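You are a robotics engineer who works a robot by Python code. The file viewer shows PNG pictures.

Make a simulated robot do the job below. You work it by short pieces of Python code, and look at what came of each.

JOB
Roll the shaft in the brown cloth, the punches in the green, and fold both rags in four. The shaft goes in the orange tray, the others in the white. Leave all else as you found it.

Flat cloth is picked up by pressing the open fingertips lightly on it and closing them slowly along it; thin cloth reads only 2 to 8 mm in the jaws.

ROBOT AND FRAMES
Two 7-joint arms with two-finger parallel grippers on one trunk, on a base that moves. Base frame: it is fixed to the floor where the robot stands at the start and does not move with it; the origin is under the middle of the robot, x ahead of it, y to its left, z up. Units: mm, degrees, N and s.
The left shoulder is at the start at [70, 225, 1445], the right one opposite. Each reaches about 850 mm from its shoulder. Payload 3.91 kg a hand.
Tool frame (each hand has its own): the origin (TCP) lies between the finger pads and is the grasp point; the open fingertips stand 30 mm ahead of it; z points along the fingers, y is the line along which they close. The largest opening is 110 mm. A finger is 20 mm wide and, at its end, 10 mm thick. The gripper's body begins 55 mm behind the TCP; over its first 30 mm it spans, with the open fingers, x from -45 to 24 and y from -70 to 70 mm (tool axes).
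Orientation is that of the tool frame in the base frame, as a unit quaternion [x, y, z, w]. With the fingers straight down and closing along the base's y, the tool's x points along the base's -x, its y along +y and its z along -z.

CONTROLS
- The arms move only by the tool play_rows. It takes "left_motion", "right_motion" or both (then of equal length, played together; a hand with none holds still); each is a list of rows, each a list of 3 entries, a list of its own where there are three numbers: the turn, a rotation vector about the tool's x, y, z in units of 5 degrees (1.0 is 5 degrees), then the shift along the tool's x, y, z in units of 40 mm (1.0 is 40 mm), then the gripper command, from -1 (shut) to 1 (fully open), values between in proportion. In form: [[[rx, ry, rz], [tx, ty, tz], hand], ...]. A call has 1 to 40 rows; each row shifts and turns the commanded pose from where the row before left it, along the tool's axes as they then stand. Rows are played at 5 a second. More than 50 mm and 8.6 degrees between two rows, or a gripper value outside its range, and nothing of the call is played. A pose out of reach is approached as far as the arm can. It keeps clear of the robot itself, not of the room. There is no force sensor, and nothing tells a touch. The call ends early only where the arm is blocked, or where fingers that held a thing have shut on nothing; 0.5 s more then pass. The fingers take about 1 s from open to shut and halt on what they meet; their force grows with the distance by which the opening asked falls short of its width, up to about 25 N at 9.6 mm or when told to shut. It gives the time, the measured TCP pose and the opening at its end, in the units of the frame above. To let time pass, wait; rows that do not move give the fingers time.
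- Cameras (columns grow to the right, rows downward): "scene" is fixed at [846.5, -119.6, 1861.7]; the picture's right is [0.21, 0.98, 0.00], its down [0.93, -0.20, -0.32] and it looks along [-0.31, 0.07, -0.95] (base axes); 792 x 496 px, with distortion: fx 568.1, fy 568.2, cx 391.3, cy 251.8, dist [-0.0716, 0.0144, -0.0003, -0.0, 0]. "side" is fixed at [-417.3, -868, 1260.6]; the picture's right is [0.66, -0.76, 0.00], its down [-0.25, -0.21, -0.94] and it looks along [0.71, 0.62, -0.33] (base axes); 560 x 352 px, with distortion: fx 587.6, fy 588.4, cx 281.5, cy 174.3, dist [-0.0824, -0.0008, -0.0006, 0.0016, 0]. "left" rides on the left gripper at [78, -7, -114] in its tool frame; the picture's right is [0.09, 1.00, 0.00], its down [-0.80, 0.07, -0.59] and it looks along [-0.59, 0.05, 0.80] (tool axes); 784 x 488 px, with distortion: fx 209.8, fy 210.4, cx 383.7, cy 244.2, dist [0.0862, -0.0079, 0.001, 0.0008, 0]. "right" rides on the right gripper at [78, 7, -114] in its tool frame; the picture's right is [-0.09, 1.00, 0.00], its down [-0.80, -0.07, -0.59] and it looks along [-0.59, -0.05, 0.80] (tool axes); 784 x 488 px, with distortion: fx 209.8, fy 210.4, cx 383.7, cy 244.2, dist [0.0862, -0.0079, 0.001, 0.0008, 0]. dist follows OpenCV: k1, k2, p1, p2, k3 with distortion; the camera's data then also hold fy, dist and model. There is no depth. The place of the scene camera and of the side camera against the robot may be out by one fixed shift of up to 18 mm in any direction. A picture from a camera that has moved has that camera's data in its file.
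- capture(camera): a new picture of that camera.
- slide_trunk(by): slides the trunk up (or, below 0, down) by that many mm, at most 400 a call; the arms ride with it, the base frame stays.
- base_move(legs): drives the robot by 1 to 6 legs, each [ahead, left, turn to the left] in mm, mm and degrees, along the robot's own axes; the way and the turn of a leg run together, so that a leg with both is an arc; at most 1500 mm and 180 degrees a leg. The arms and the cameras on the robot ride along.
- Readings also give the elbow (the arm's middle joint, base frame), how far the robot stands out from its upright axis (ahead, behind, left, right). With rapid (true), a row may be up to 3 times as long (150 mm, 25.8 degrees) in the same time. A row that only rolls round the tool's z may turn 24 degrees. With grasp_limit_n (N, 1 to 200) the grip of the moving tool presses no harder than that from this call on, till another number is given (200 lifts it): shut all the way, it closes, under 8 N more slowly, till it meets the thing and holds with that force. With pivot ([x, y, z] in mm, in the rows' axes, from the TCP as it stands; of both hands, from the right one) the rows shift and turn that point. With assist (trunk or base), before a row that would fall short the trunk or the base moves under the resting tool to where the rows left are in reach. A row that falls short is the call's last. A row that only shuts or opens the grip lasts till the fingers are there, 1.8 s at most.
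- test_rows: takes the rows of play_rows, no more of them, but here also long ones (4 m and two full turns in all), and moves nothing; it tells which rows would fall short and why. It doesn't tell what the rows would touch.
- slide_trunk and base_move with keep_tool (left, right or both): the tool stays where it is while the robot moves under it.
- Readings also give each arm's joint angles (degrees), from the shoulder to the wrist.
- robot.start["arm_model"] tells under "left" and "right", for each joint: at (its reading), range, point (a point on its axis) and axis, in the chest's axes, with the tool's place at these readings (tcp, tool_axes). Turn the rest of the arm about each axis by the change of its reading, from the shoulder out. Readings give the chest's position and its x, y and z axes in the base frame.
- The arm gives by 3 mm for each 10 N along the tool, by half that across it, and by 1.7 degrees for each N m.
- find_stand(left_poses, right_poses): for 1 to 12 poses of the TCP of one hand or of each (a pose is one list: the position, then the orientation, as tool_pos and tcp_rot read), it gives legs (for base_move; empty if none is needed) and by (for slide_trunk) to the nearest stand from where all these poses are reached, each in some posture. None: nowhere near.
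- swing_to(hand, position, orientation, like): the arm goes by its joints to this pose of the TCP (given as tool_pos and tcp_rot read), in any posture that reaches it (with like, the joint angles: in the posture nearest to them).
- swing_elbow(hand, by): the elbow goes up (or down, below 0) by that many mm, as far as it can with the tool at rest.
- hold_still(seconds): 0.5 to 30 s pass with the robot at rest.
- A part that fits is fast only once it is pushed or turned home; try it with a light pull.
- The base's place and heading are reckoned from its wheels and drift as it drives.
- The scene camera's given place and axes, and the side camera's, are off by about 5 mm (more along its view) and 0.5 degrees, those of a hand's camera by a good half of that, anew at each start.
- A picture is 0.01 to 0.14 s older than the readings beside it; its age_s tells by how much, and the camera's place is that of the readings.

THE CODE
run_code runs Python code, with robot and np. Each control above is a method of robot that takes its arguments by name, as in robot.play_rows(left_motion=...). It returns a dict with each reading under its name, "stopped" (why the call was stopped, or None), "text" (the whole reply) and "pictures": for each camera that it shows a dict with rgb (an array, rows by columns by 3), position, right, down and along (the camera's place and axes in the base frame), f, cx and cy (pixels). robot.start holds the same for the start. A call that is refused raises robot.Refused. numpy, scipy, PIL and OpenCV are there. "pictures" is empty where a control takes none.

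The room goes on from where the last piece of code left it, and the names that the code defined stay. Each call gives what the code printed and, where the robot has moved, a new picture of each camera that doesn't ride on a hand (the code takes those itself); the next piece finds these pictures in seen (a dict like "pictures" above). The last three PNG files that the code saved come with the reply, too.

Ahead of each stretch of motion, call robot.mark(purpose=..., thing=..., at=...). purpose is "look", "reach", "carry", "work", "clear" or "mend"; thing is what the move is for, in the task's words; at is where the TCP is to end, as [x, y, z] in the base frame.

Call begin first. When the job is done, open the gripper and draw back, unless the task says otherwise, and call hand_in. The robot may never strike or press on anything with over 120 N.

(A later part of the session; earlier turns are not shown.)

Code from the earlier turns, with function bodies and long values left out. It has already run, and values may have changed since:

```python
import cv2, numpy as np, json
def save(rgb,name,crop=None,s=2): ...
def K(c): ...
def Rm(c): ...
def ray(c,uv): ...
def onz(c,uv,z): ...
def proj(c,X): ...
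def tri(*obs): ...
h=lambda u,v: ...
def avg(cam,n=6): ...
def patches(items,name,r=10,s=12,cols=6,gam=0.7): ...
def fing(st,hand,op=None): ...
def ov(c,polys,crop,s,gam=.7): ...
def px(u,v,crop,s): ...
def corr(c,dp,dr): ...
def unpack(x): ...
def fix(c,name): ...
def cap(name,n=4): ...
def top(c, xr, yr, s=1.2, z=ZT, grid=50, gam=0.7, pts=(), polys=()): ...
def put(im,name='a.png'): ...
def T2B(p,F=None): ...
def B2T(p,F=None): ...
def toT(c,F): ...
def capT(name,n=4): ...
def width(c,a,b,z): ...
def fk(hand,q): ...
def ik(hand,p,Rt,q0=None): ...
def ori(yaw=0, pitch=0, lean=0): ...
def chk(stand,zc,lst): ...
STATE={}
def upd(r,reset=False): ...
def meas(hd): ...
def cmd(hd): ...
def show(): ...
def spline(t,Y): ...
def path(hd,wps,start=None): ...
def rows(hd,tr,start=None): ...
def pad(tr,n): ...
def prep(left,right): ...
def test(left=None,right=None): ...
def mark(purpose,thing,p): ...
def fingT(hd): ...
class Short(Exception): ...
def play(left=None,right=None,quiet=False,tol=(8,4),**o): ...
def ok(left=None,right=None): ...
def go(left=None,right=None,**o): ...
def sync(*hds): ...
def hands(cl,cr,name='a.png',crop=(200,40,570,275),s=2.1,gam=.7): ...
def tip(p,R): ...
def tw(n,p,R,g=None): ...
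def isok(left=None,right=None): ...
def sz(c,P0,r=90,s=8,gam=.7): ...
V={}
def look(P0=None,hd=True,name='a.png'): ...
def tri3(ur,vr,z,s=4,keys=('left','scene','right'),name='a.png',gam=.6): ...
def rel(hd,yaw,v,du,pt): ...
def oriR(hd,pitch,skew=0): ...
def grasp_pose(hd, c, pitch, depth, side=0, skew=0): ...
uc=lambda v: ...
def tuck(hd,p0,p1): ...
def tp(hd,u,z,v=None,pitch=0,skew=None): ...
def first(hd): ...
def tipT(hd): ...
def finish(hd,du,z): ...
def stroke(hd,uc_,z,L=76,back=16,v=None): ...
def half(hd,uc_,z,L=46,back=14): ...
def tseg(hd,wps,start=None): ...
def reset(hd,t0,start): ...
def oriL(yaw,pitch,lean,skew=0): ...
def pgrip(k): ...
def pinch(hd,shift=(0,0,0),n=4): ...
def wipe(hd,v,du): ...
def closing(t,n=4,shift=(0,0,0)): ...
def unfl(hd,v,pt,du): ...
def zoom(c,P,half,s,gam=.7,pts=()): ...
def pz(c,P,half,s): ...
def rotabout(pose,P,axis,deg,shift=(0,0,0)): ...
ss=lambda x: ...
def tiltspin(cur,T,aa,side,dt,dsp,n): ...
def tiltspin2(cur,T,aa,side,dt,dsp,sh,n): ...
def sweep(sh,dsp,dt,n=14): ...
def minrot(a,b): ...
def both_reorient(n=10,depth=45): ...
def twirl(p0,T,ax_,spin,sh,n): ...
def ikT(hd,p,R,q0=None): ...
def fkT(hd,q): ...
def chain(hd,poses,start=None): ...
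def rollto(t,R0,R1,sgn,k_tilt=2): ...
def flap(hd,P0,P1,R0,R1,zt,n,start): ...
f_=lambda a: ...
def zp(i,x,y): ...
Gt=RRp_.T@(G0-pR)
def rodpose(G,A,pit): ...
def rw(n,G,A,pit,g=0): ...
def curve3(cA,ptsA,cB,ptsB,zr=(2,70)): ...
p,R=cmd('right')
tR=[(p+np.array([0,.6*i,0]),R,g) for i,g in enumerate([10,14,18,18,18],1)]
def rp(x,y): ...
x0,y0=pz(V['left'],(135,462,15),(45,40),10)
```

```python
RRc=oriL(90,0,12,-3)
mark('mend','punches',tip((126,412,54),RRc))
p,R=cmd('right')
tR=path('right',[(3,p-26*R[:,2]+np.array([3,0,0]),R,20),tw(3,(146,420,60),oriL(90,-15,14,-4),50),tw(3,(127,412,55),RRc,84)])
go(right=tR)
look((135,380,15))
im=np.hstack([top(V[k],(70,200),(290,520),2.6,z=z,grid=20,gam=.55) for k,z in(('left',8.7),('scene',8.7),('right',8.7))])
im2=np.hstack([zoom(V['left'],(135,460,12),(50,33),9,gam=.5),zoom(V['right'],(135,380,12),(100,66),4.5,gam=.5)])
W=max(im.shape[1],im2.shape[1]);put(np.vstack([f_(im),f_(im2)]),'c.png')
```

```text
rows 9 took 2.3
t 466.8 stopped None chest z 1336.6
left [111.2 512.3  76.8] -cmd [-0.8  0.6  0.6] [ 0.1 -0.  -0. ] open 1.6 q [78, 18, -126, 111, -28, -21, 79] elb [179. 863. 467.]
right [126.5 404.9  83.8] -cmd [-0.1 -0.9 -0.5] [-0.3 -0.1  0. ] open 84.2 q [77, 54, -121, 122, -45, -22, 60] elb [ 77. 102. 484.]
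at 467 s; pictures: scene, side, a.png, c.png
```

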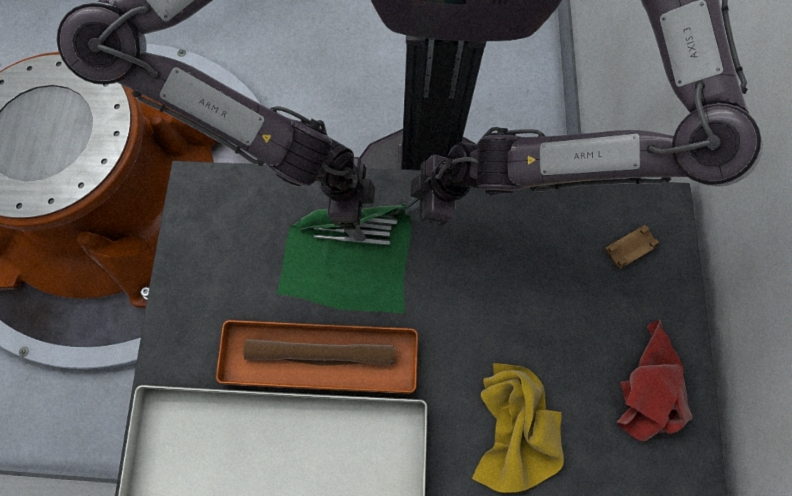

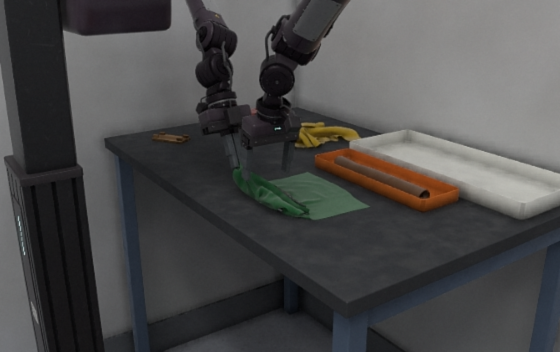

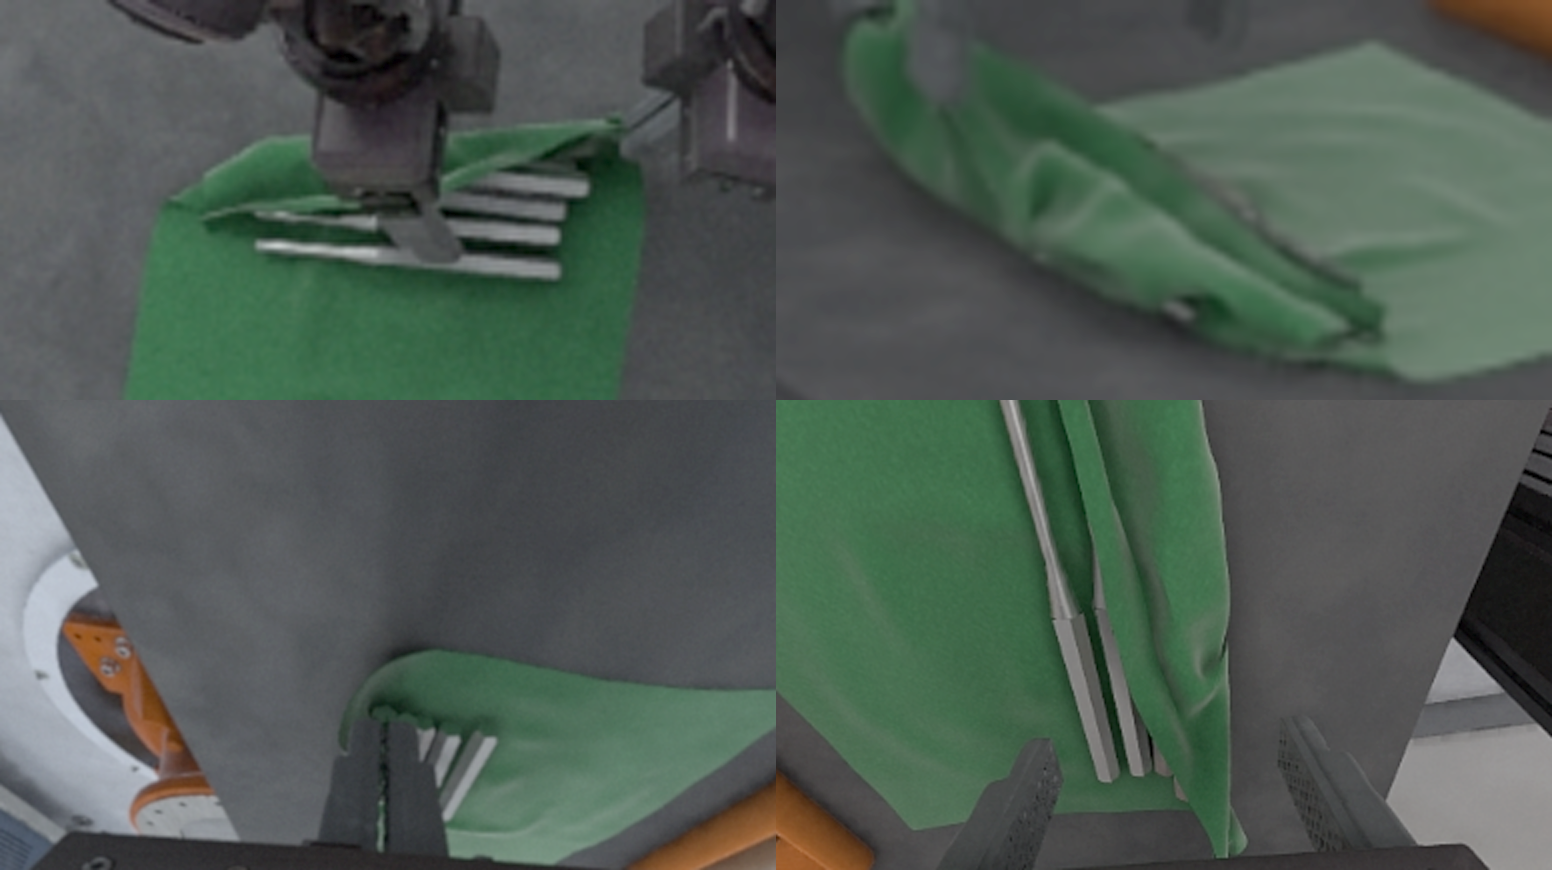

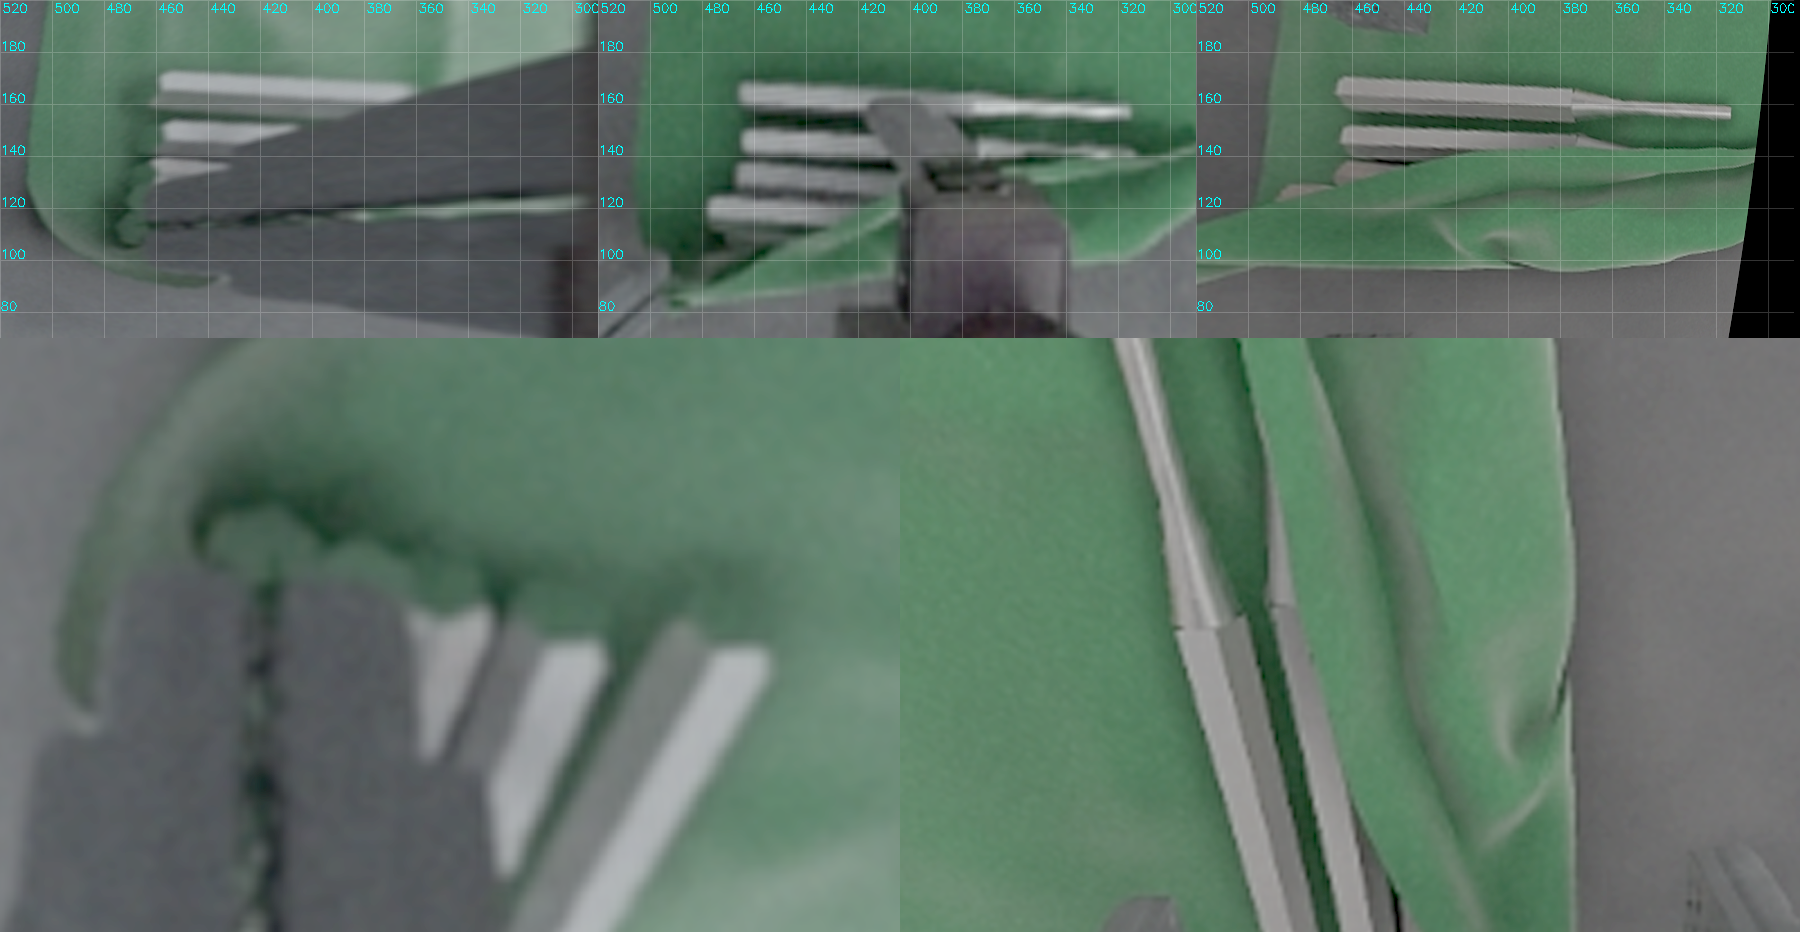

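```python
mark('mend','punches',tip((123.4,420,6.9),RRc))
tR=path('right',[tw(3,(131,419,22),RRc,85),tw(3,(131.3,420,6.9),RRc,85)])
p,R,g=tR[-1];n=7
tR+=[(p+np.array([-7.7,0,0])*(i+1)/n,R,g+(54-g)*(i+1)/n) for i in range(n)]
go(right=tR)
look((135,380,15))
im=np.hstack([top(V[k],(70,200),(290,520),2.6,z=z,grid=20,gam=.55) for k,z in(('left',8.7),('scene',8.7),('right',8.7))])
im2=np.hstack([zoom(V['left'],(135,460,12),(50,33),9,gam=.5),zoom(V['right'],(135,380,12),(100,66),4.5,gam=.5)])
W=max(im.shape[1],im2.shape[1]);put(np.vstack([f_(im),f_(im2)]),'c.png')
```

```text
rows 13 took 2.9
t 469.7 stopped None chest z 1336.8
left [111.  512.3  76.7] -cmd [-1.   0.6  0.5] [ 0.1 -0.  -0. ] open 1.6 q [78, 18, -126, 111, -28, -21, 79] elb [179. 863. 467.]
right [123.5 412.8  36.1] -cmd [ 0.2 -1.  -0.1] [ 0.1 -0.2  0. ] open 56.1 q [71, 49, -123, 115, -38, -24, 56] elb [ 88. 119. 458.]
at 470 s; pictures: scene, side, a.png, c.png
```

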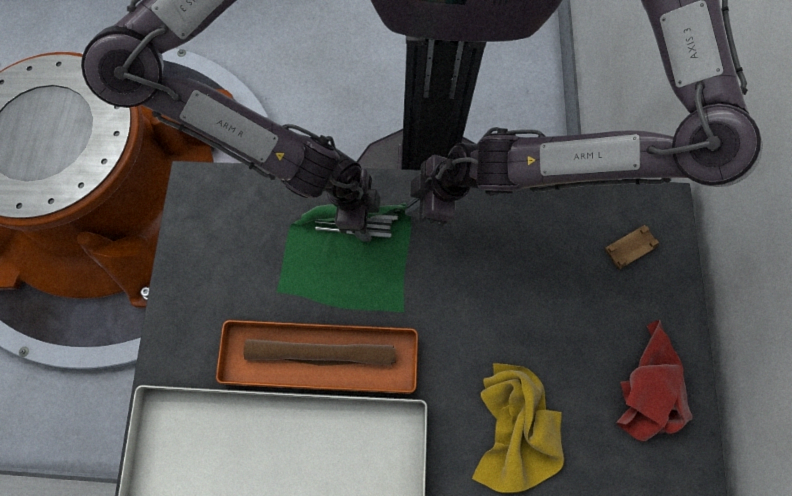

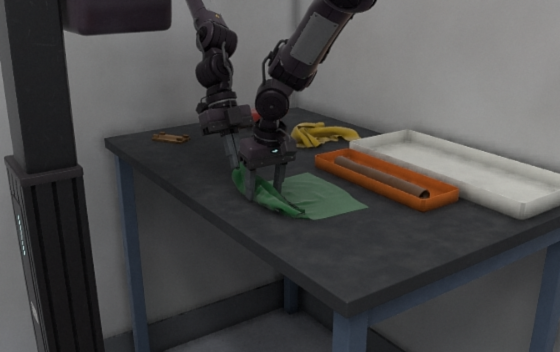

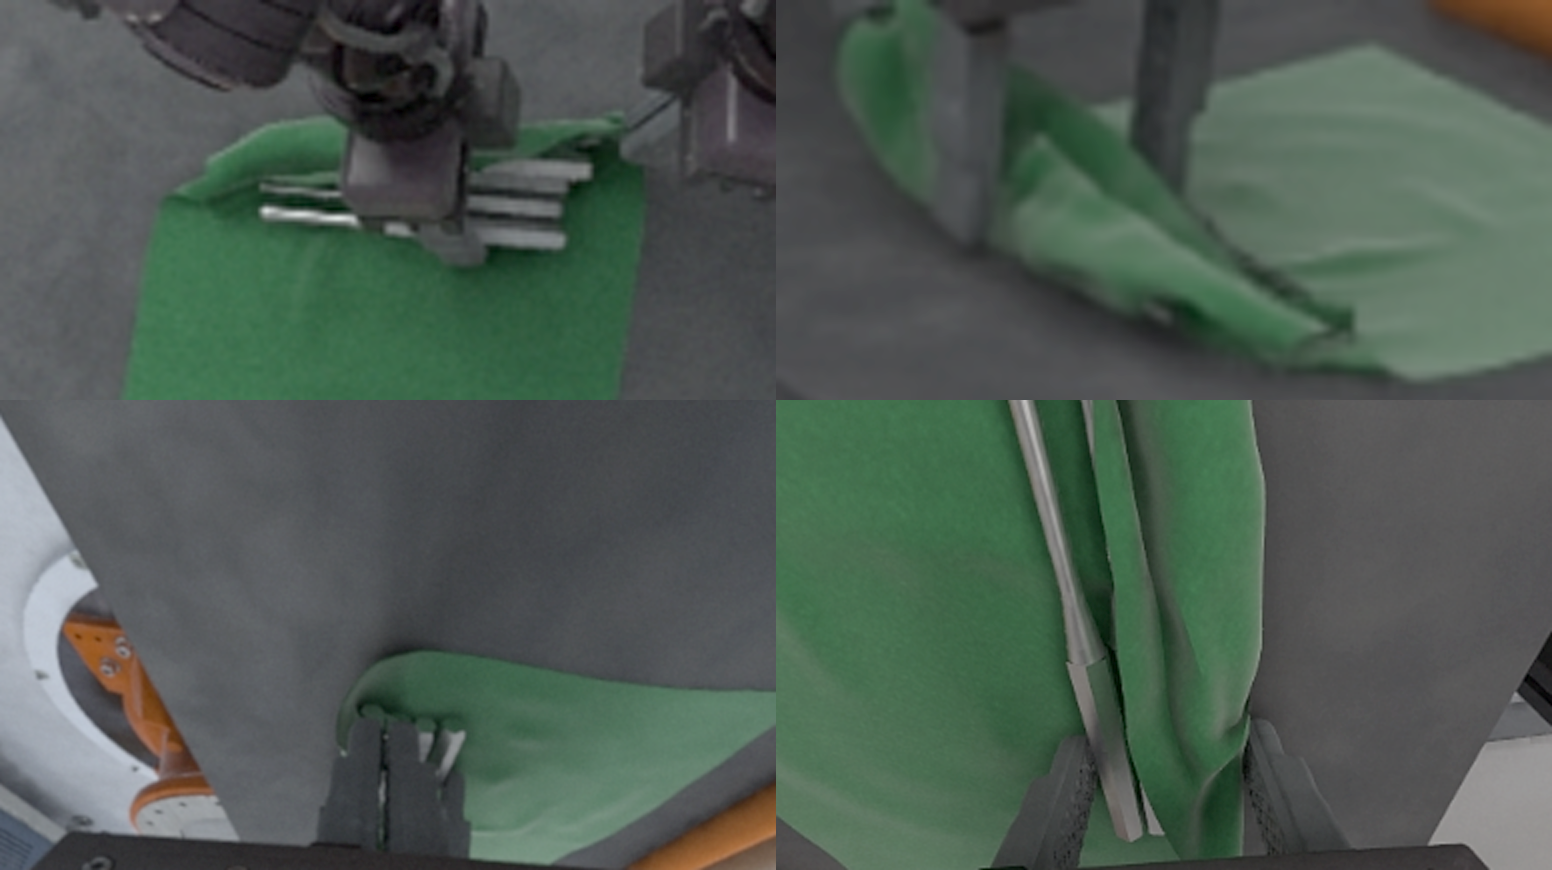

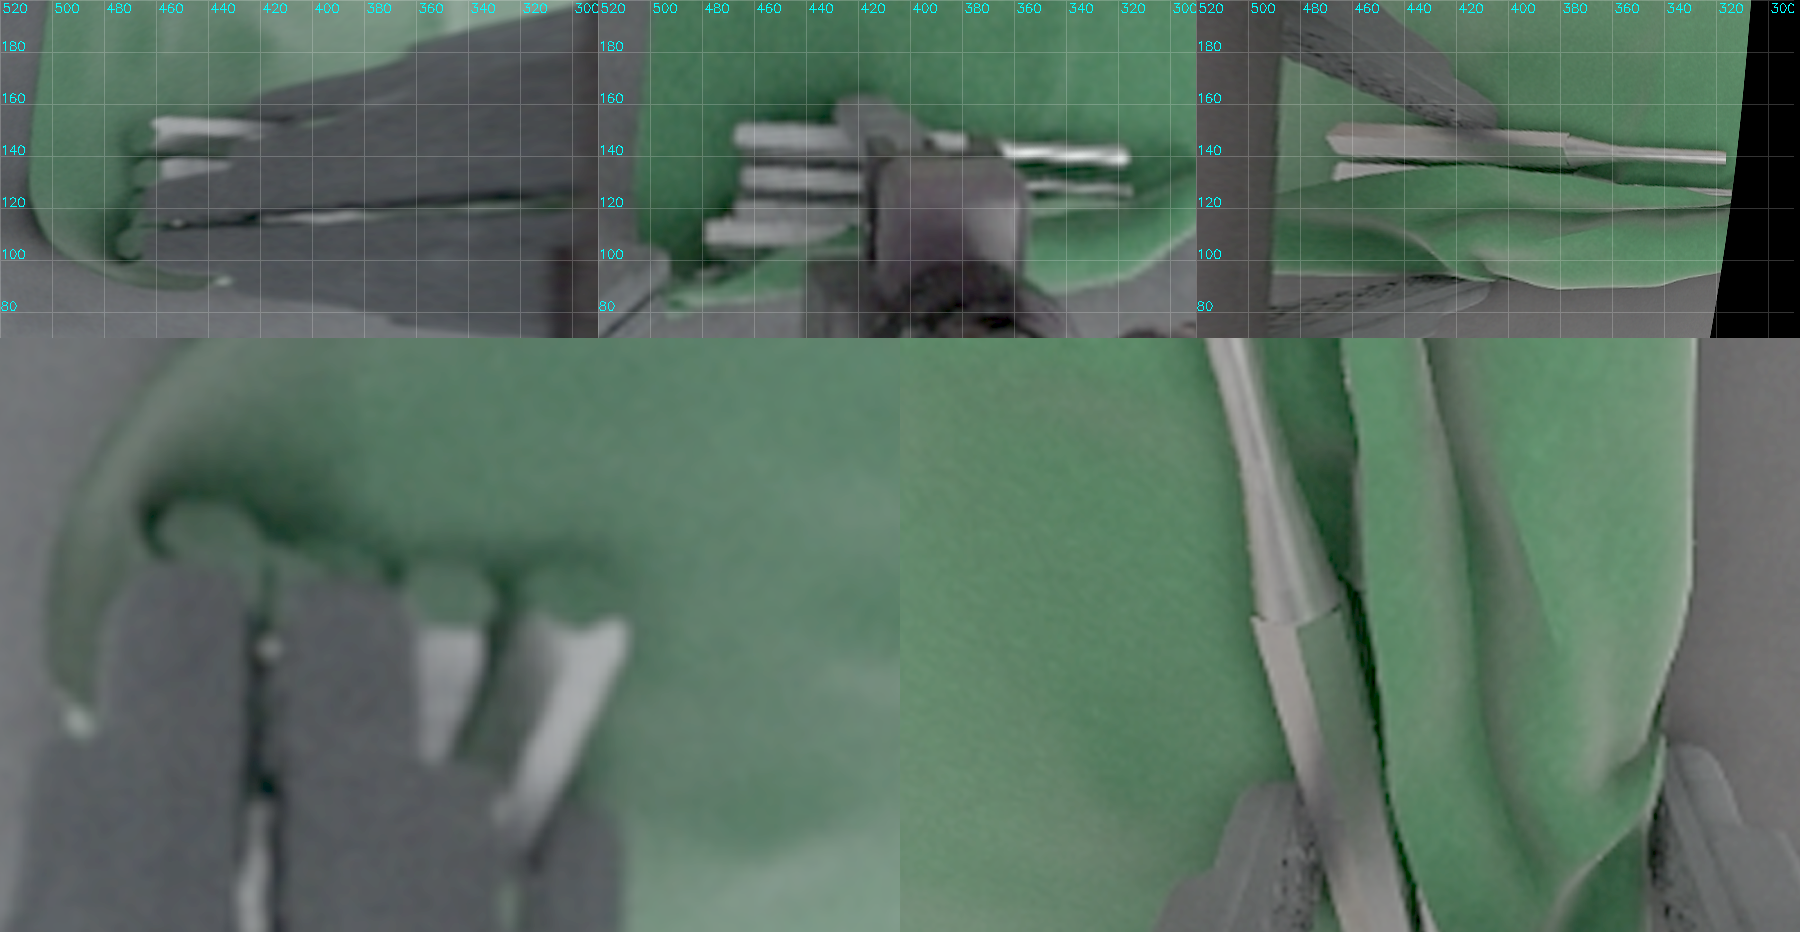

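```python
RLe=ori(-90,-42,-14)
mark('work','green cloth',tip((131,497,20),RLe))
tL=path('left',[tw(3,(122,499,42),ori(-90,-20,-20),0),tw(4,(131,497,20),RLe,0)])
tL+=path('left',[tw(3,(136,497,21),RLe,16)],start=tL[-1])
go(left=tL)
tL=path('left',[tw(3,(162,502,42),ori(-90,-34,-12),20),tw(6,(280,486,40),ori(-90,0,0),24)])
p,R=cmd('right')
tR=[(p+np.array([0,0,.7*i]),R,g) for i,g in enumerate([58,64],1)]
tR+=path('right',[tw(2,(125,414,40),RRc,70),tw(2,(150,385,58),oriL(90,0,10,-2),60),tw(5,(262,274,40),ori(90,0,0),24)],start=tR[-1])
mark('reach','green cloth',tip((262,274,40),ori(90,0,0)))
go(tL,tR)
look((150,380,15))
put(np.hstack([zoom(V['side'],(140,380,20),(60,40),7,gam=.6),zoom(V['scene'],(150,380,20),(80,56),5,gam=.6)]),'b.png')
im=np.hstack([top(V[k],(60,330),(240,530),2.1,z=z,grid=20,gam=.55) for k,z in(('left',2),('scene',8.7),('right',2))]);put(im,'c.png')
```

```text
rows 10 took 2.6
t 472.3 stopped None chest z 1336.6
left [154.5 505.   42.8] -cmd [-1.   0.8  0.2] [-0.1  0.2  0.2] open 15.6 q [73, -3, -127, 61, -50, 45, 76] elb [178. 753. 437.]
right [123.4 412.8  36.1] -cmd [ 0.1 -1.  -0.1] [ 0.1 -0.2  0. ] open 56.1 q [71, 49, -123, 115, -38, -24, 56] elb [ 88. 119. 458.]
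rows 11 took 2.7
t 475.0 stopped None chest z 1336.8
left [279.1 486.5  70.6] -cmd [-0.9  0.5  0.6] [-0.   0.3 -0.1] open 22.8 q [83, -11, -125, 65, -56, 8, 80] elb [184. 713. 491.]
right [262.7 272.8  69.4] -cmd [ 0.7 -1.2 -0.6] [-0.1 -0.1  0.2] open 24.4 q [84, 51, -122, 95, -54, -7, 42] elb [ 94. 113. 505.]
at 475 s; pictures: scene, side, a.png, b.png, c.png
```

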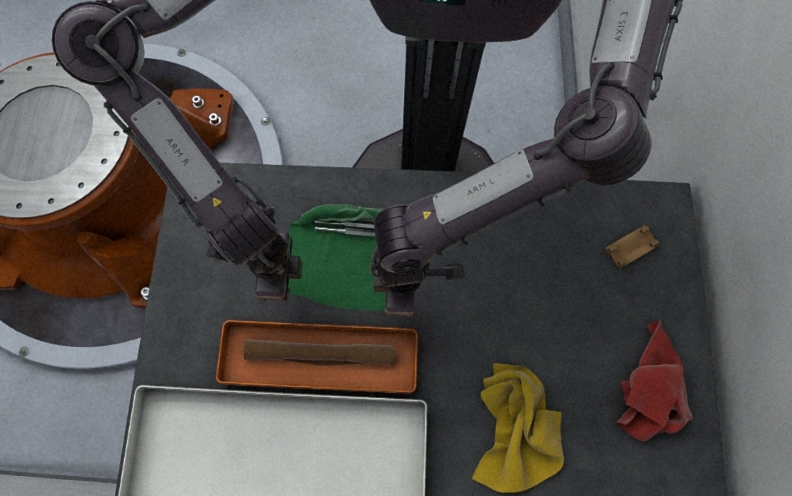

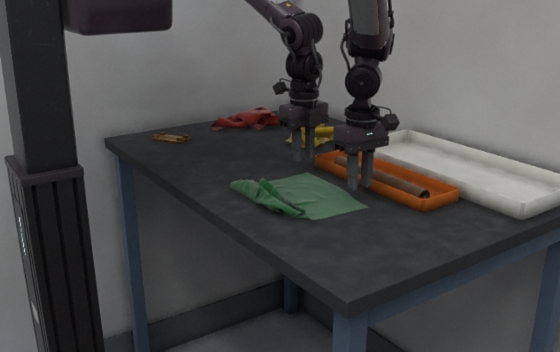

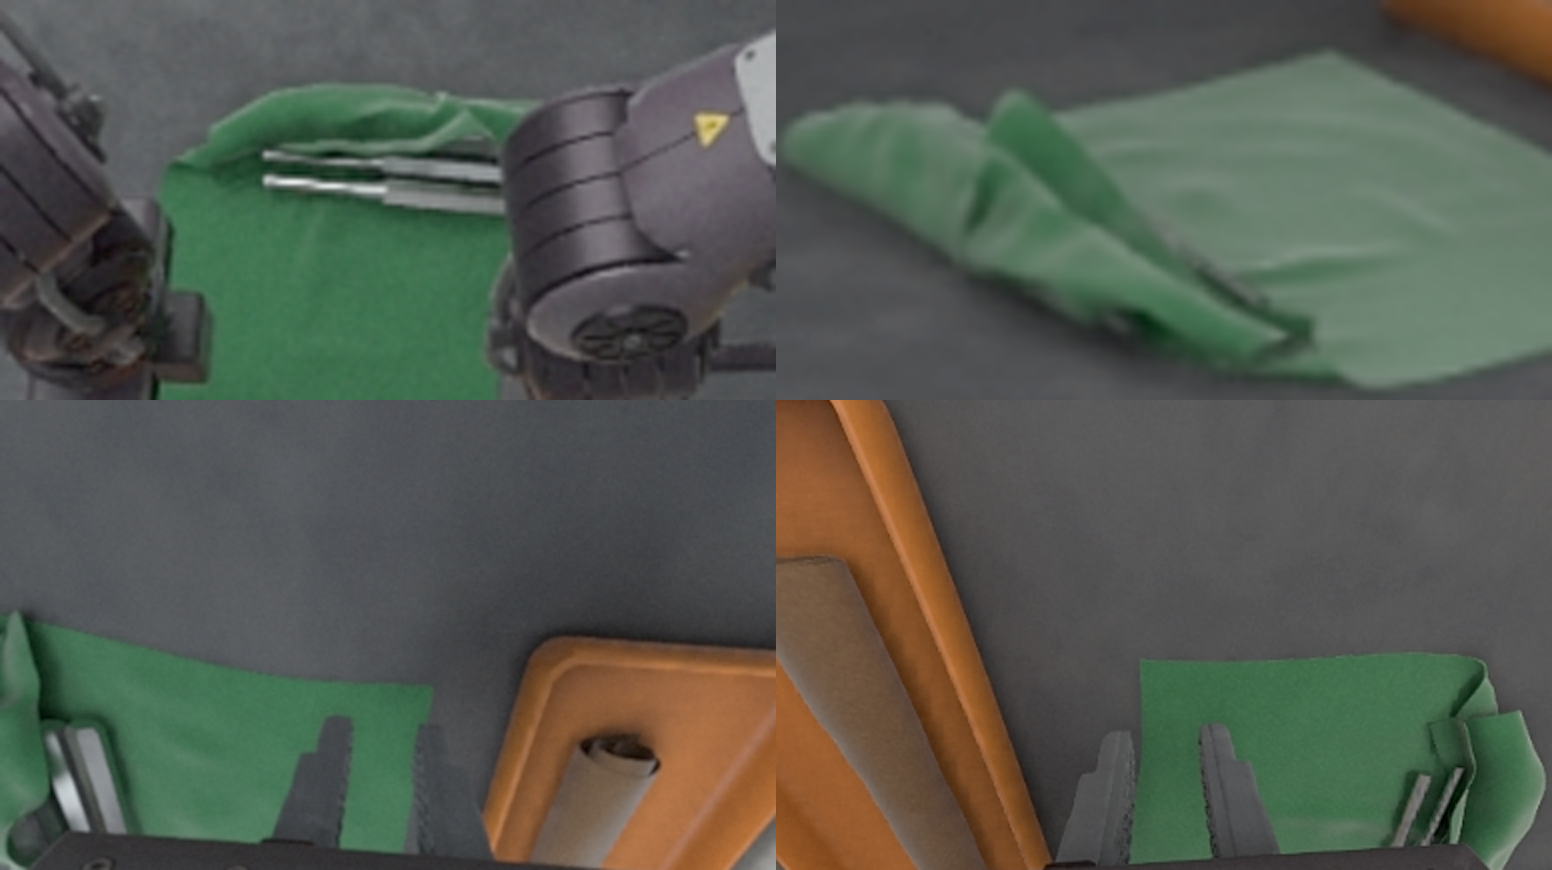

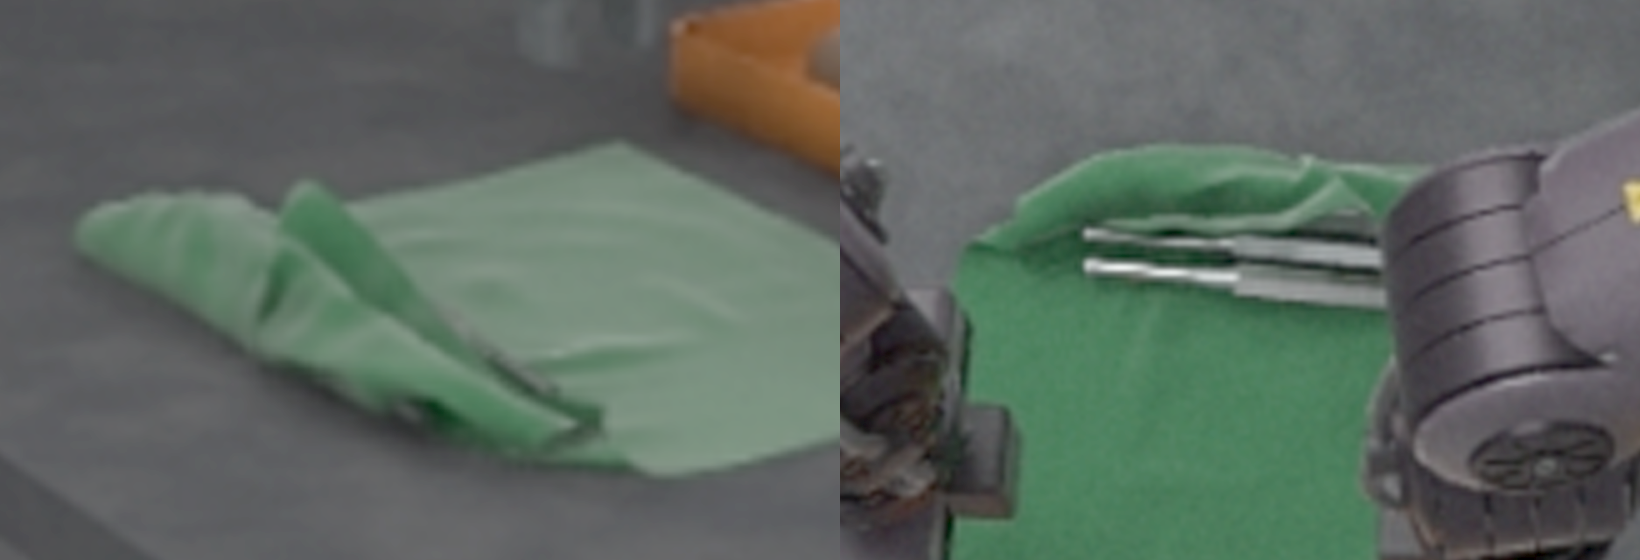

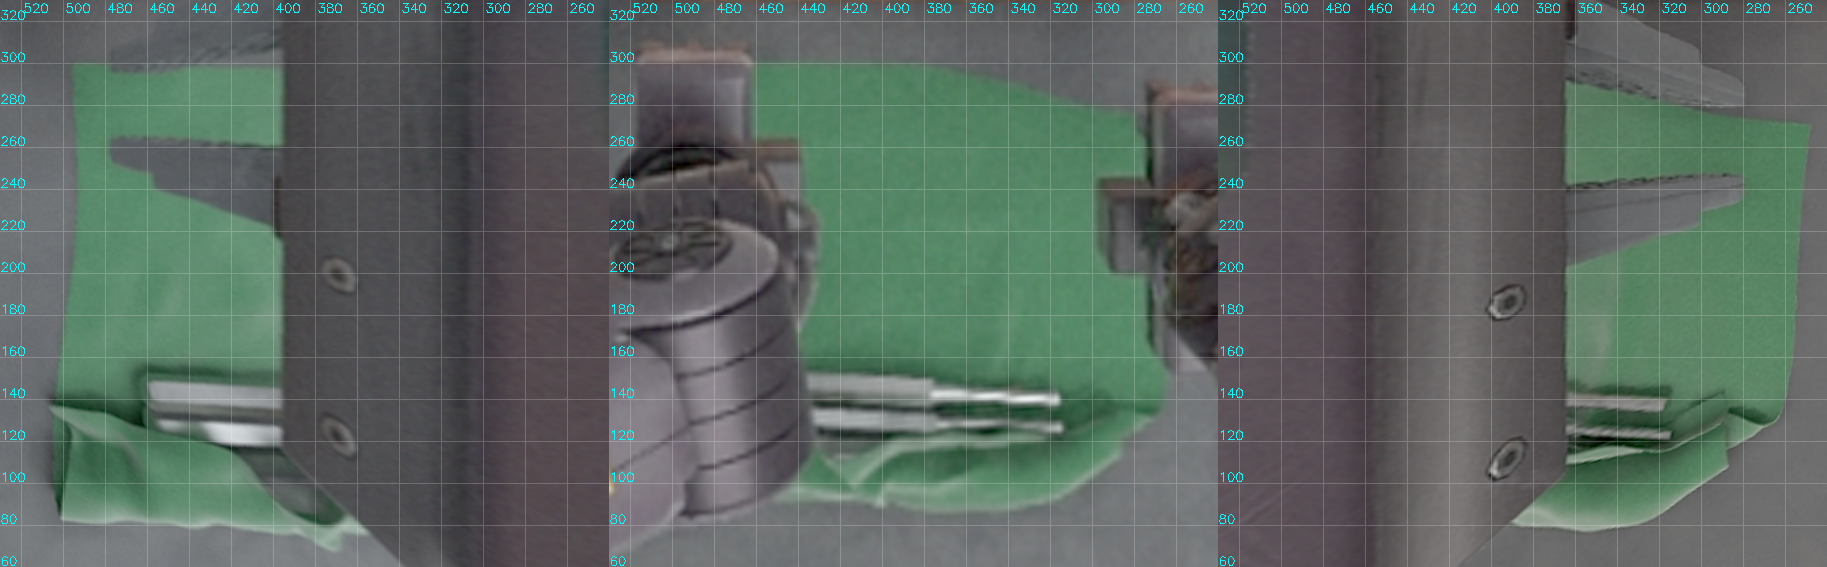

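```python
RL0=ori(-90,0,0);RR0=oriL(90,0,0,-6)
pL=path('left',[tw(3,(285.5,473,7),RL0,22),tw(2,(285.5,473,-0.3),RL0,22)]);pL+=closing(pL,4,(-10,0,0))
pR=path('right',[tw(3,(261,296,7),RR0,22),tw(2,(261,296,0),RR0,22)]);pR+=closing(pR,4,(-10,1,0))
def farflap(pl,ll,pr,startL=None,startR=None):
    WL=[(2,(262,473,34),0,0),(3,(205,473,92),.1,.3),(2,(155,473,114),.25,.6),(2,(102,473,101),.5,1),(2,(69,473,72),.7,1),(2,(55,473,42),.85,1),(3,(58,473,9),1,1)]
    WR=[(2,(240,297,31),0,0),(3,(190,296,83),.1,0),(2,(146,295,103),.25,0),(2,(98,295,91),.5,0),(2,(70,295,65),.7,0),(2,(58,295,38),.85,0),(3,(62,295,9),1,0)]
    a=path('left',[tw(n,P,ori(-90,pl*f,ll*g),0) for n,P,f,g in WL],start=startL)
    b=path('right',[tw(n,P,oriL(90,pr*f,0,-6*(1-f)),0) for n,P,f,g in WR],start=startR)
    return a,b
for pl,ll in((35,0),(35,-12),(35,-22),(25,0),(25,-12),(15,-8)):
    a,b=farflap(pl,ll,35,pL[-1],pR[-1]);print(pl,ll);test(pL+a,pR+b)
```

```text
35 0
left_motion 26 max step 30.4 mm 4.5 deg
right_motion 26 max step 27.8 mm 4.6 deg
left hand would fall short: row 20, 21, 22, 23, 24, 25, 26 (row 20: the arm would meet the robot's body; short by 16.0 mm and 2.0 degrees; another posture of the arm reaches the last pose; with assist the robot looks for a place from which the rows are in reach)
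35 -12
left_motion 26 max step 30.4 mm 5.1 deg
right_motion 26 max step 27.8 mm 4.6 deg
every row is in reach
35 -22
left_motion 26 max step 30.3 mm 6.8 deg
right_motion 26 max step 27.8 mm 4.6 deg
every row is in reach
25 0
left_motion 26 max step 29.8 mm 3.2 deg
right_motion 26 max step 27.8 mm 4.6 deg
left hand would fall short: row 21, 22, 23, 24, 25, 26 (row 21: the arm would meet the robot's body; short by 17.0 mm and 2.0 degrees; another posture of the arm reaches the last pose; with assist the robot looks for a place from which the rows are in reach)
25 -12
left_motion 26 max step 29.8 mm 4.2 deg
right_motion 26 max step 27.8 mm 4.6 deg
every row is in reach
15 -8
left_motion 26 max step 29.4 mm 2.7 deg
right_motion 26 max step 27.8 mm 4.6 deg
every row is in reach
at 475 s; pictures: scene, side
```

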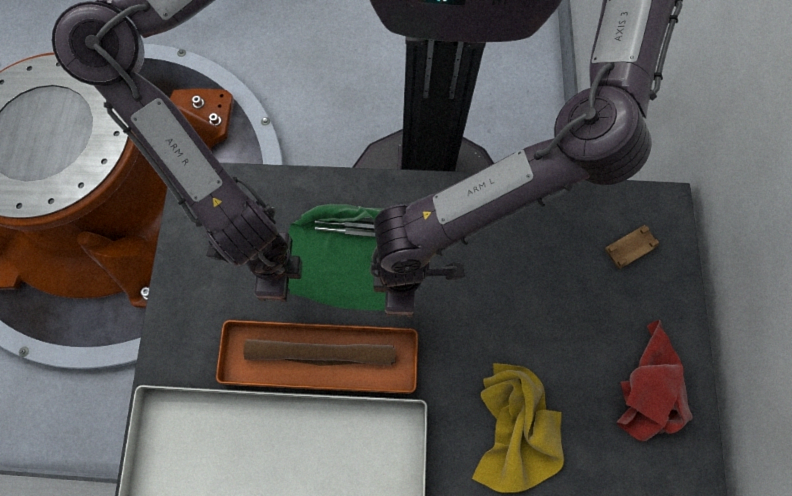

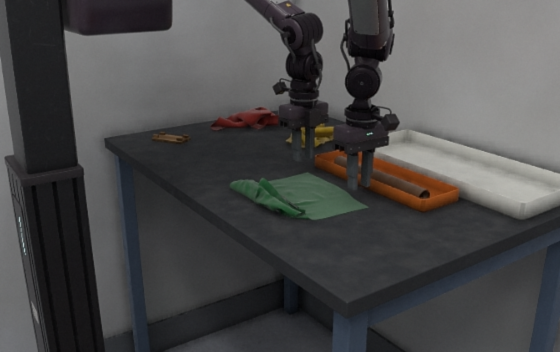

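```python
mark('reach','green cloth',pL[-1][0])
go(pL,pR)
if min(STATE['left_opening'],STATE['right_opening'])>0.8:
    fa,fb=farflap(35,-14,35)
    mark('work','green cloth',fa[-1][0])
    go(fa[:9],fb[:9])
look((150,380,40))
put(np.hstack([zoom(V['side'],(130,380,45),(70,47),6,gam=.6),zoom(V['scene'],(150,380,20),(80,56),5,gam=.6)[:564].repeat(1,0)[:560].copy()]) if False else zoom(V['side'],(130,380,45),(70,47),8,gam=.6),'b.png')
```

```text
rows 10 took 2.3
t 477.3 stopped None chest z 1337.3
left [275.2 473.   31.9] -cmd [-0.3 -0.   2.2] [ 0.2  0.  -0.1] open 1.8 q [73, -14, -120, 53, -59, 1, 71] elb [167. 698. 443.]
right [252.6 296.5  31.8] -cmd [ 1.6 -0.5  1.8] [ 0.1 -0.4  0.1] open 1.8 q [77, 47, -121, 92, -50, -10, 50] elb [105. 128. 480.]
rows 9 took 2.4
t 479.7 stopped None chest z 1336.6
left [ 92.9 480.7 129.8] -cmd [-0.4  0.4  1. ] [-0.   0.4 -0. ] open 1.6 q [79, -1, -116, 115, -62, -42, 108] elb [189. 764. 473.]
right [ 90.5 294.2 119.5] -cmd [ 1.5 -1.3 -0.1] [0.2 0.2 0. ] open 1.6 q [78, 86, -130, 138, -31, -47, 30] elb [-70.  38. 516.]
at 480 s; pictures: scene, side, a.png, b.png
```

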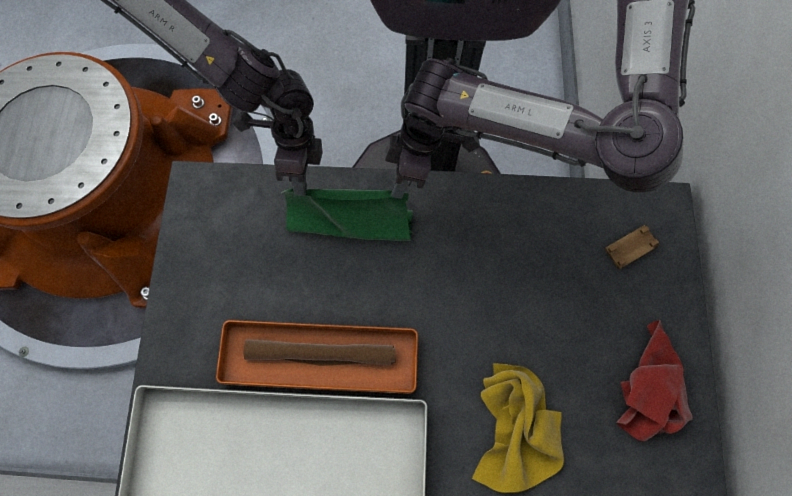

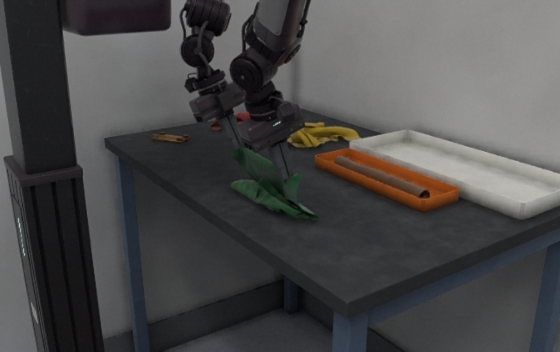

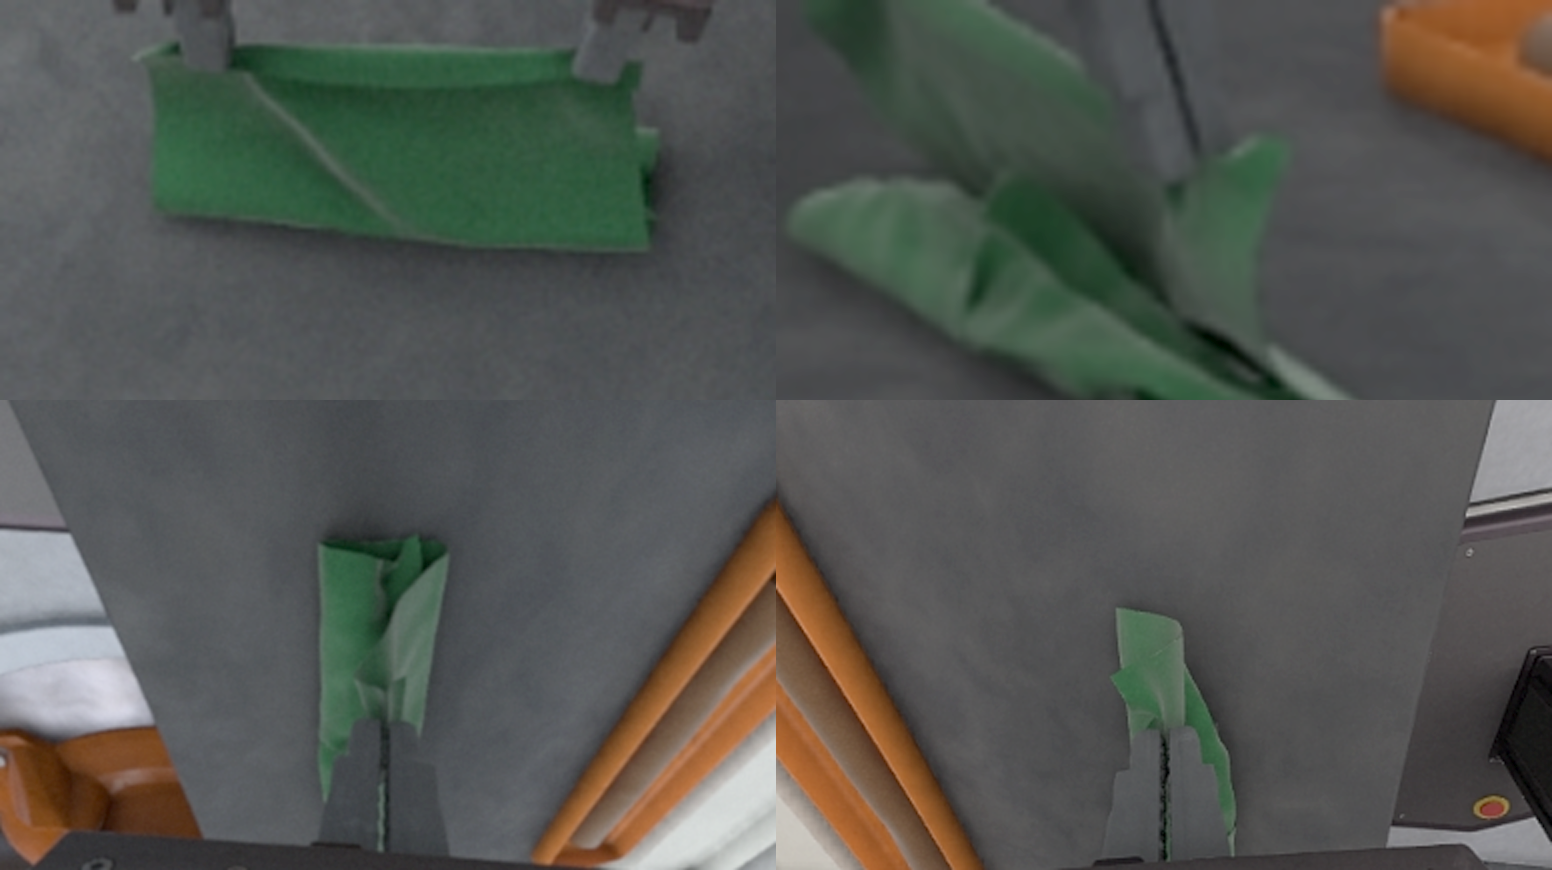

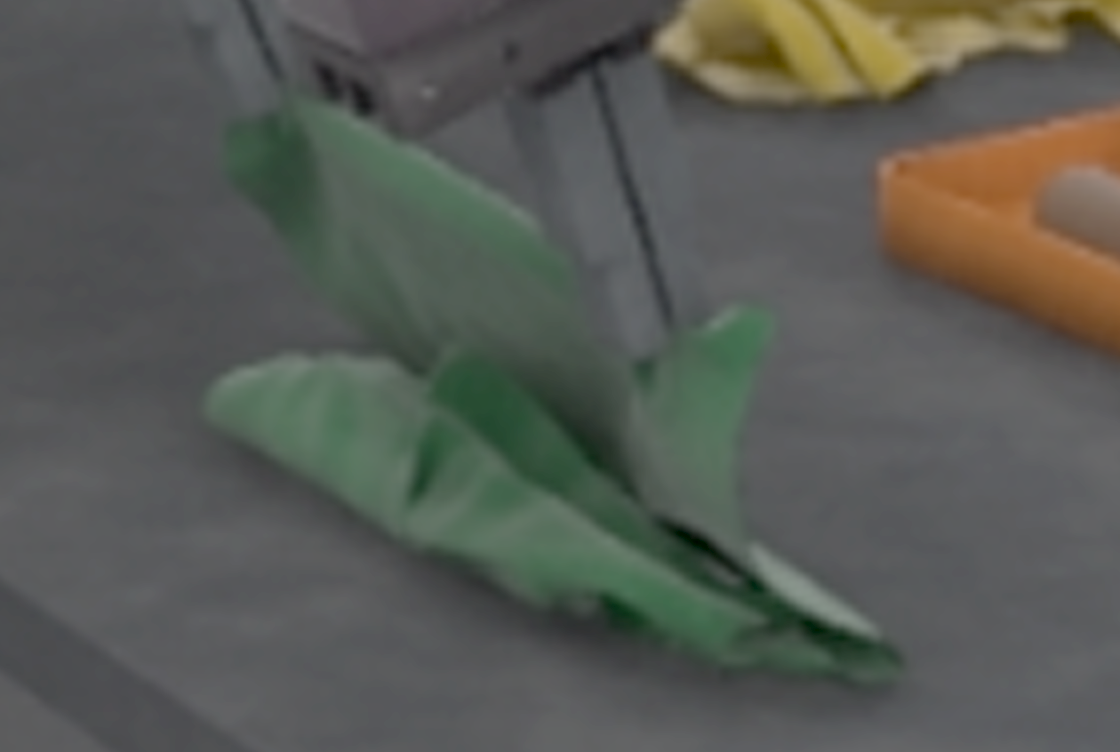

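```python
RLf=ori(-90,35,-14);RRf=ori(90,35,0)
tL=path('left',[tw(2,(69,473,72),ori(-90,24.5,-14),0),tw(2,(55,473,42),ori(-90,30,-14),0),tw(3,(56,473,12),RLf,0)])
tR=path('right',[tw(2,(70,295,65),oriL(90,24.5,0,-2),0),tw(2,(58,295,38),oriL(90,30,0,-1),0),tw(3,(60,295,11),RRf,0)])
go(tL,tR)
look((110,380,20))
put(zoom(V['side'],(110,380,20),(70,40),8,gam=.6),'b.png')
im=np.hstack([top(V[k],(0,200),(240,530),2.1,z=z,grid=20,gam=.55) for k,z in(('left',8),('scene',8),('right',8))]);put(im,'c.png')
```

```text
rows 7 took 3.4
t 483.1 stopped None chest z 1336.4
left [ 38.5 480.2  36.6] -cmd [-0.8 -0.   0.8] [ 0.1  0.2 -0.2] open 1.8 q [56, -6, -129, 101, -53, -77, 97] elb [133. 737. 359.]
right [ 43.1 293.2  35. ] -cmd [ 0.3 -1.8 -0.6] [-0.1 -0.3  0.1] open 1.6 q [30, 69, -129, 121, 59, -41, -30] elb [-54.  61. 424.]
at 486 s; pictures: scene, side, a.png, b.png, c.png
```

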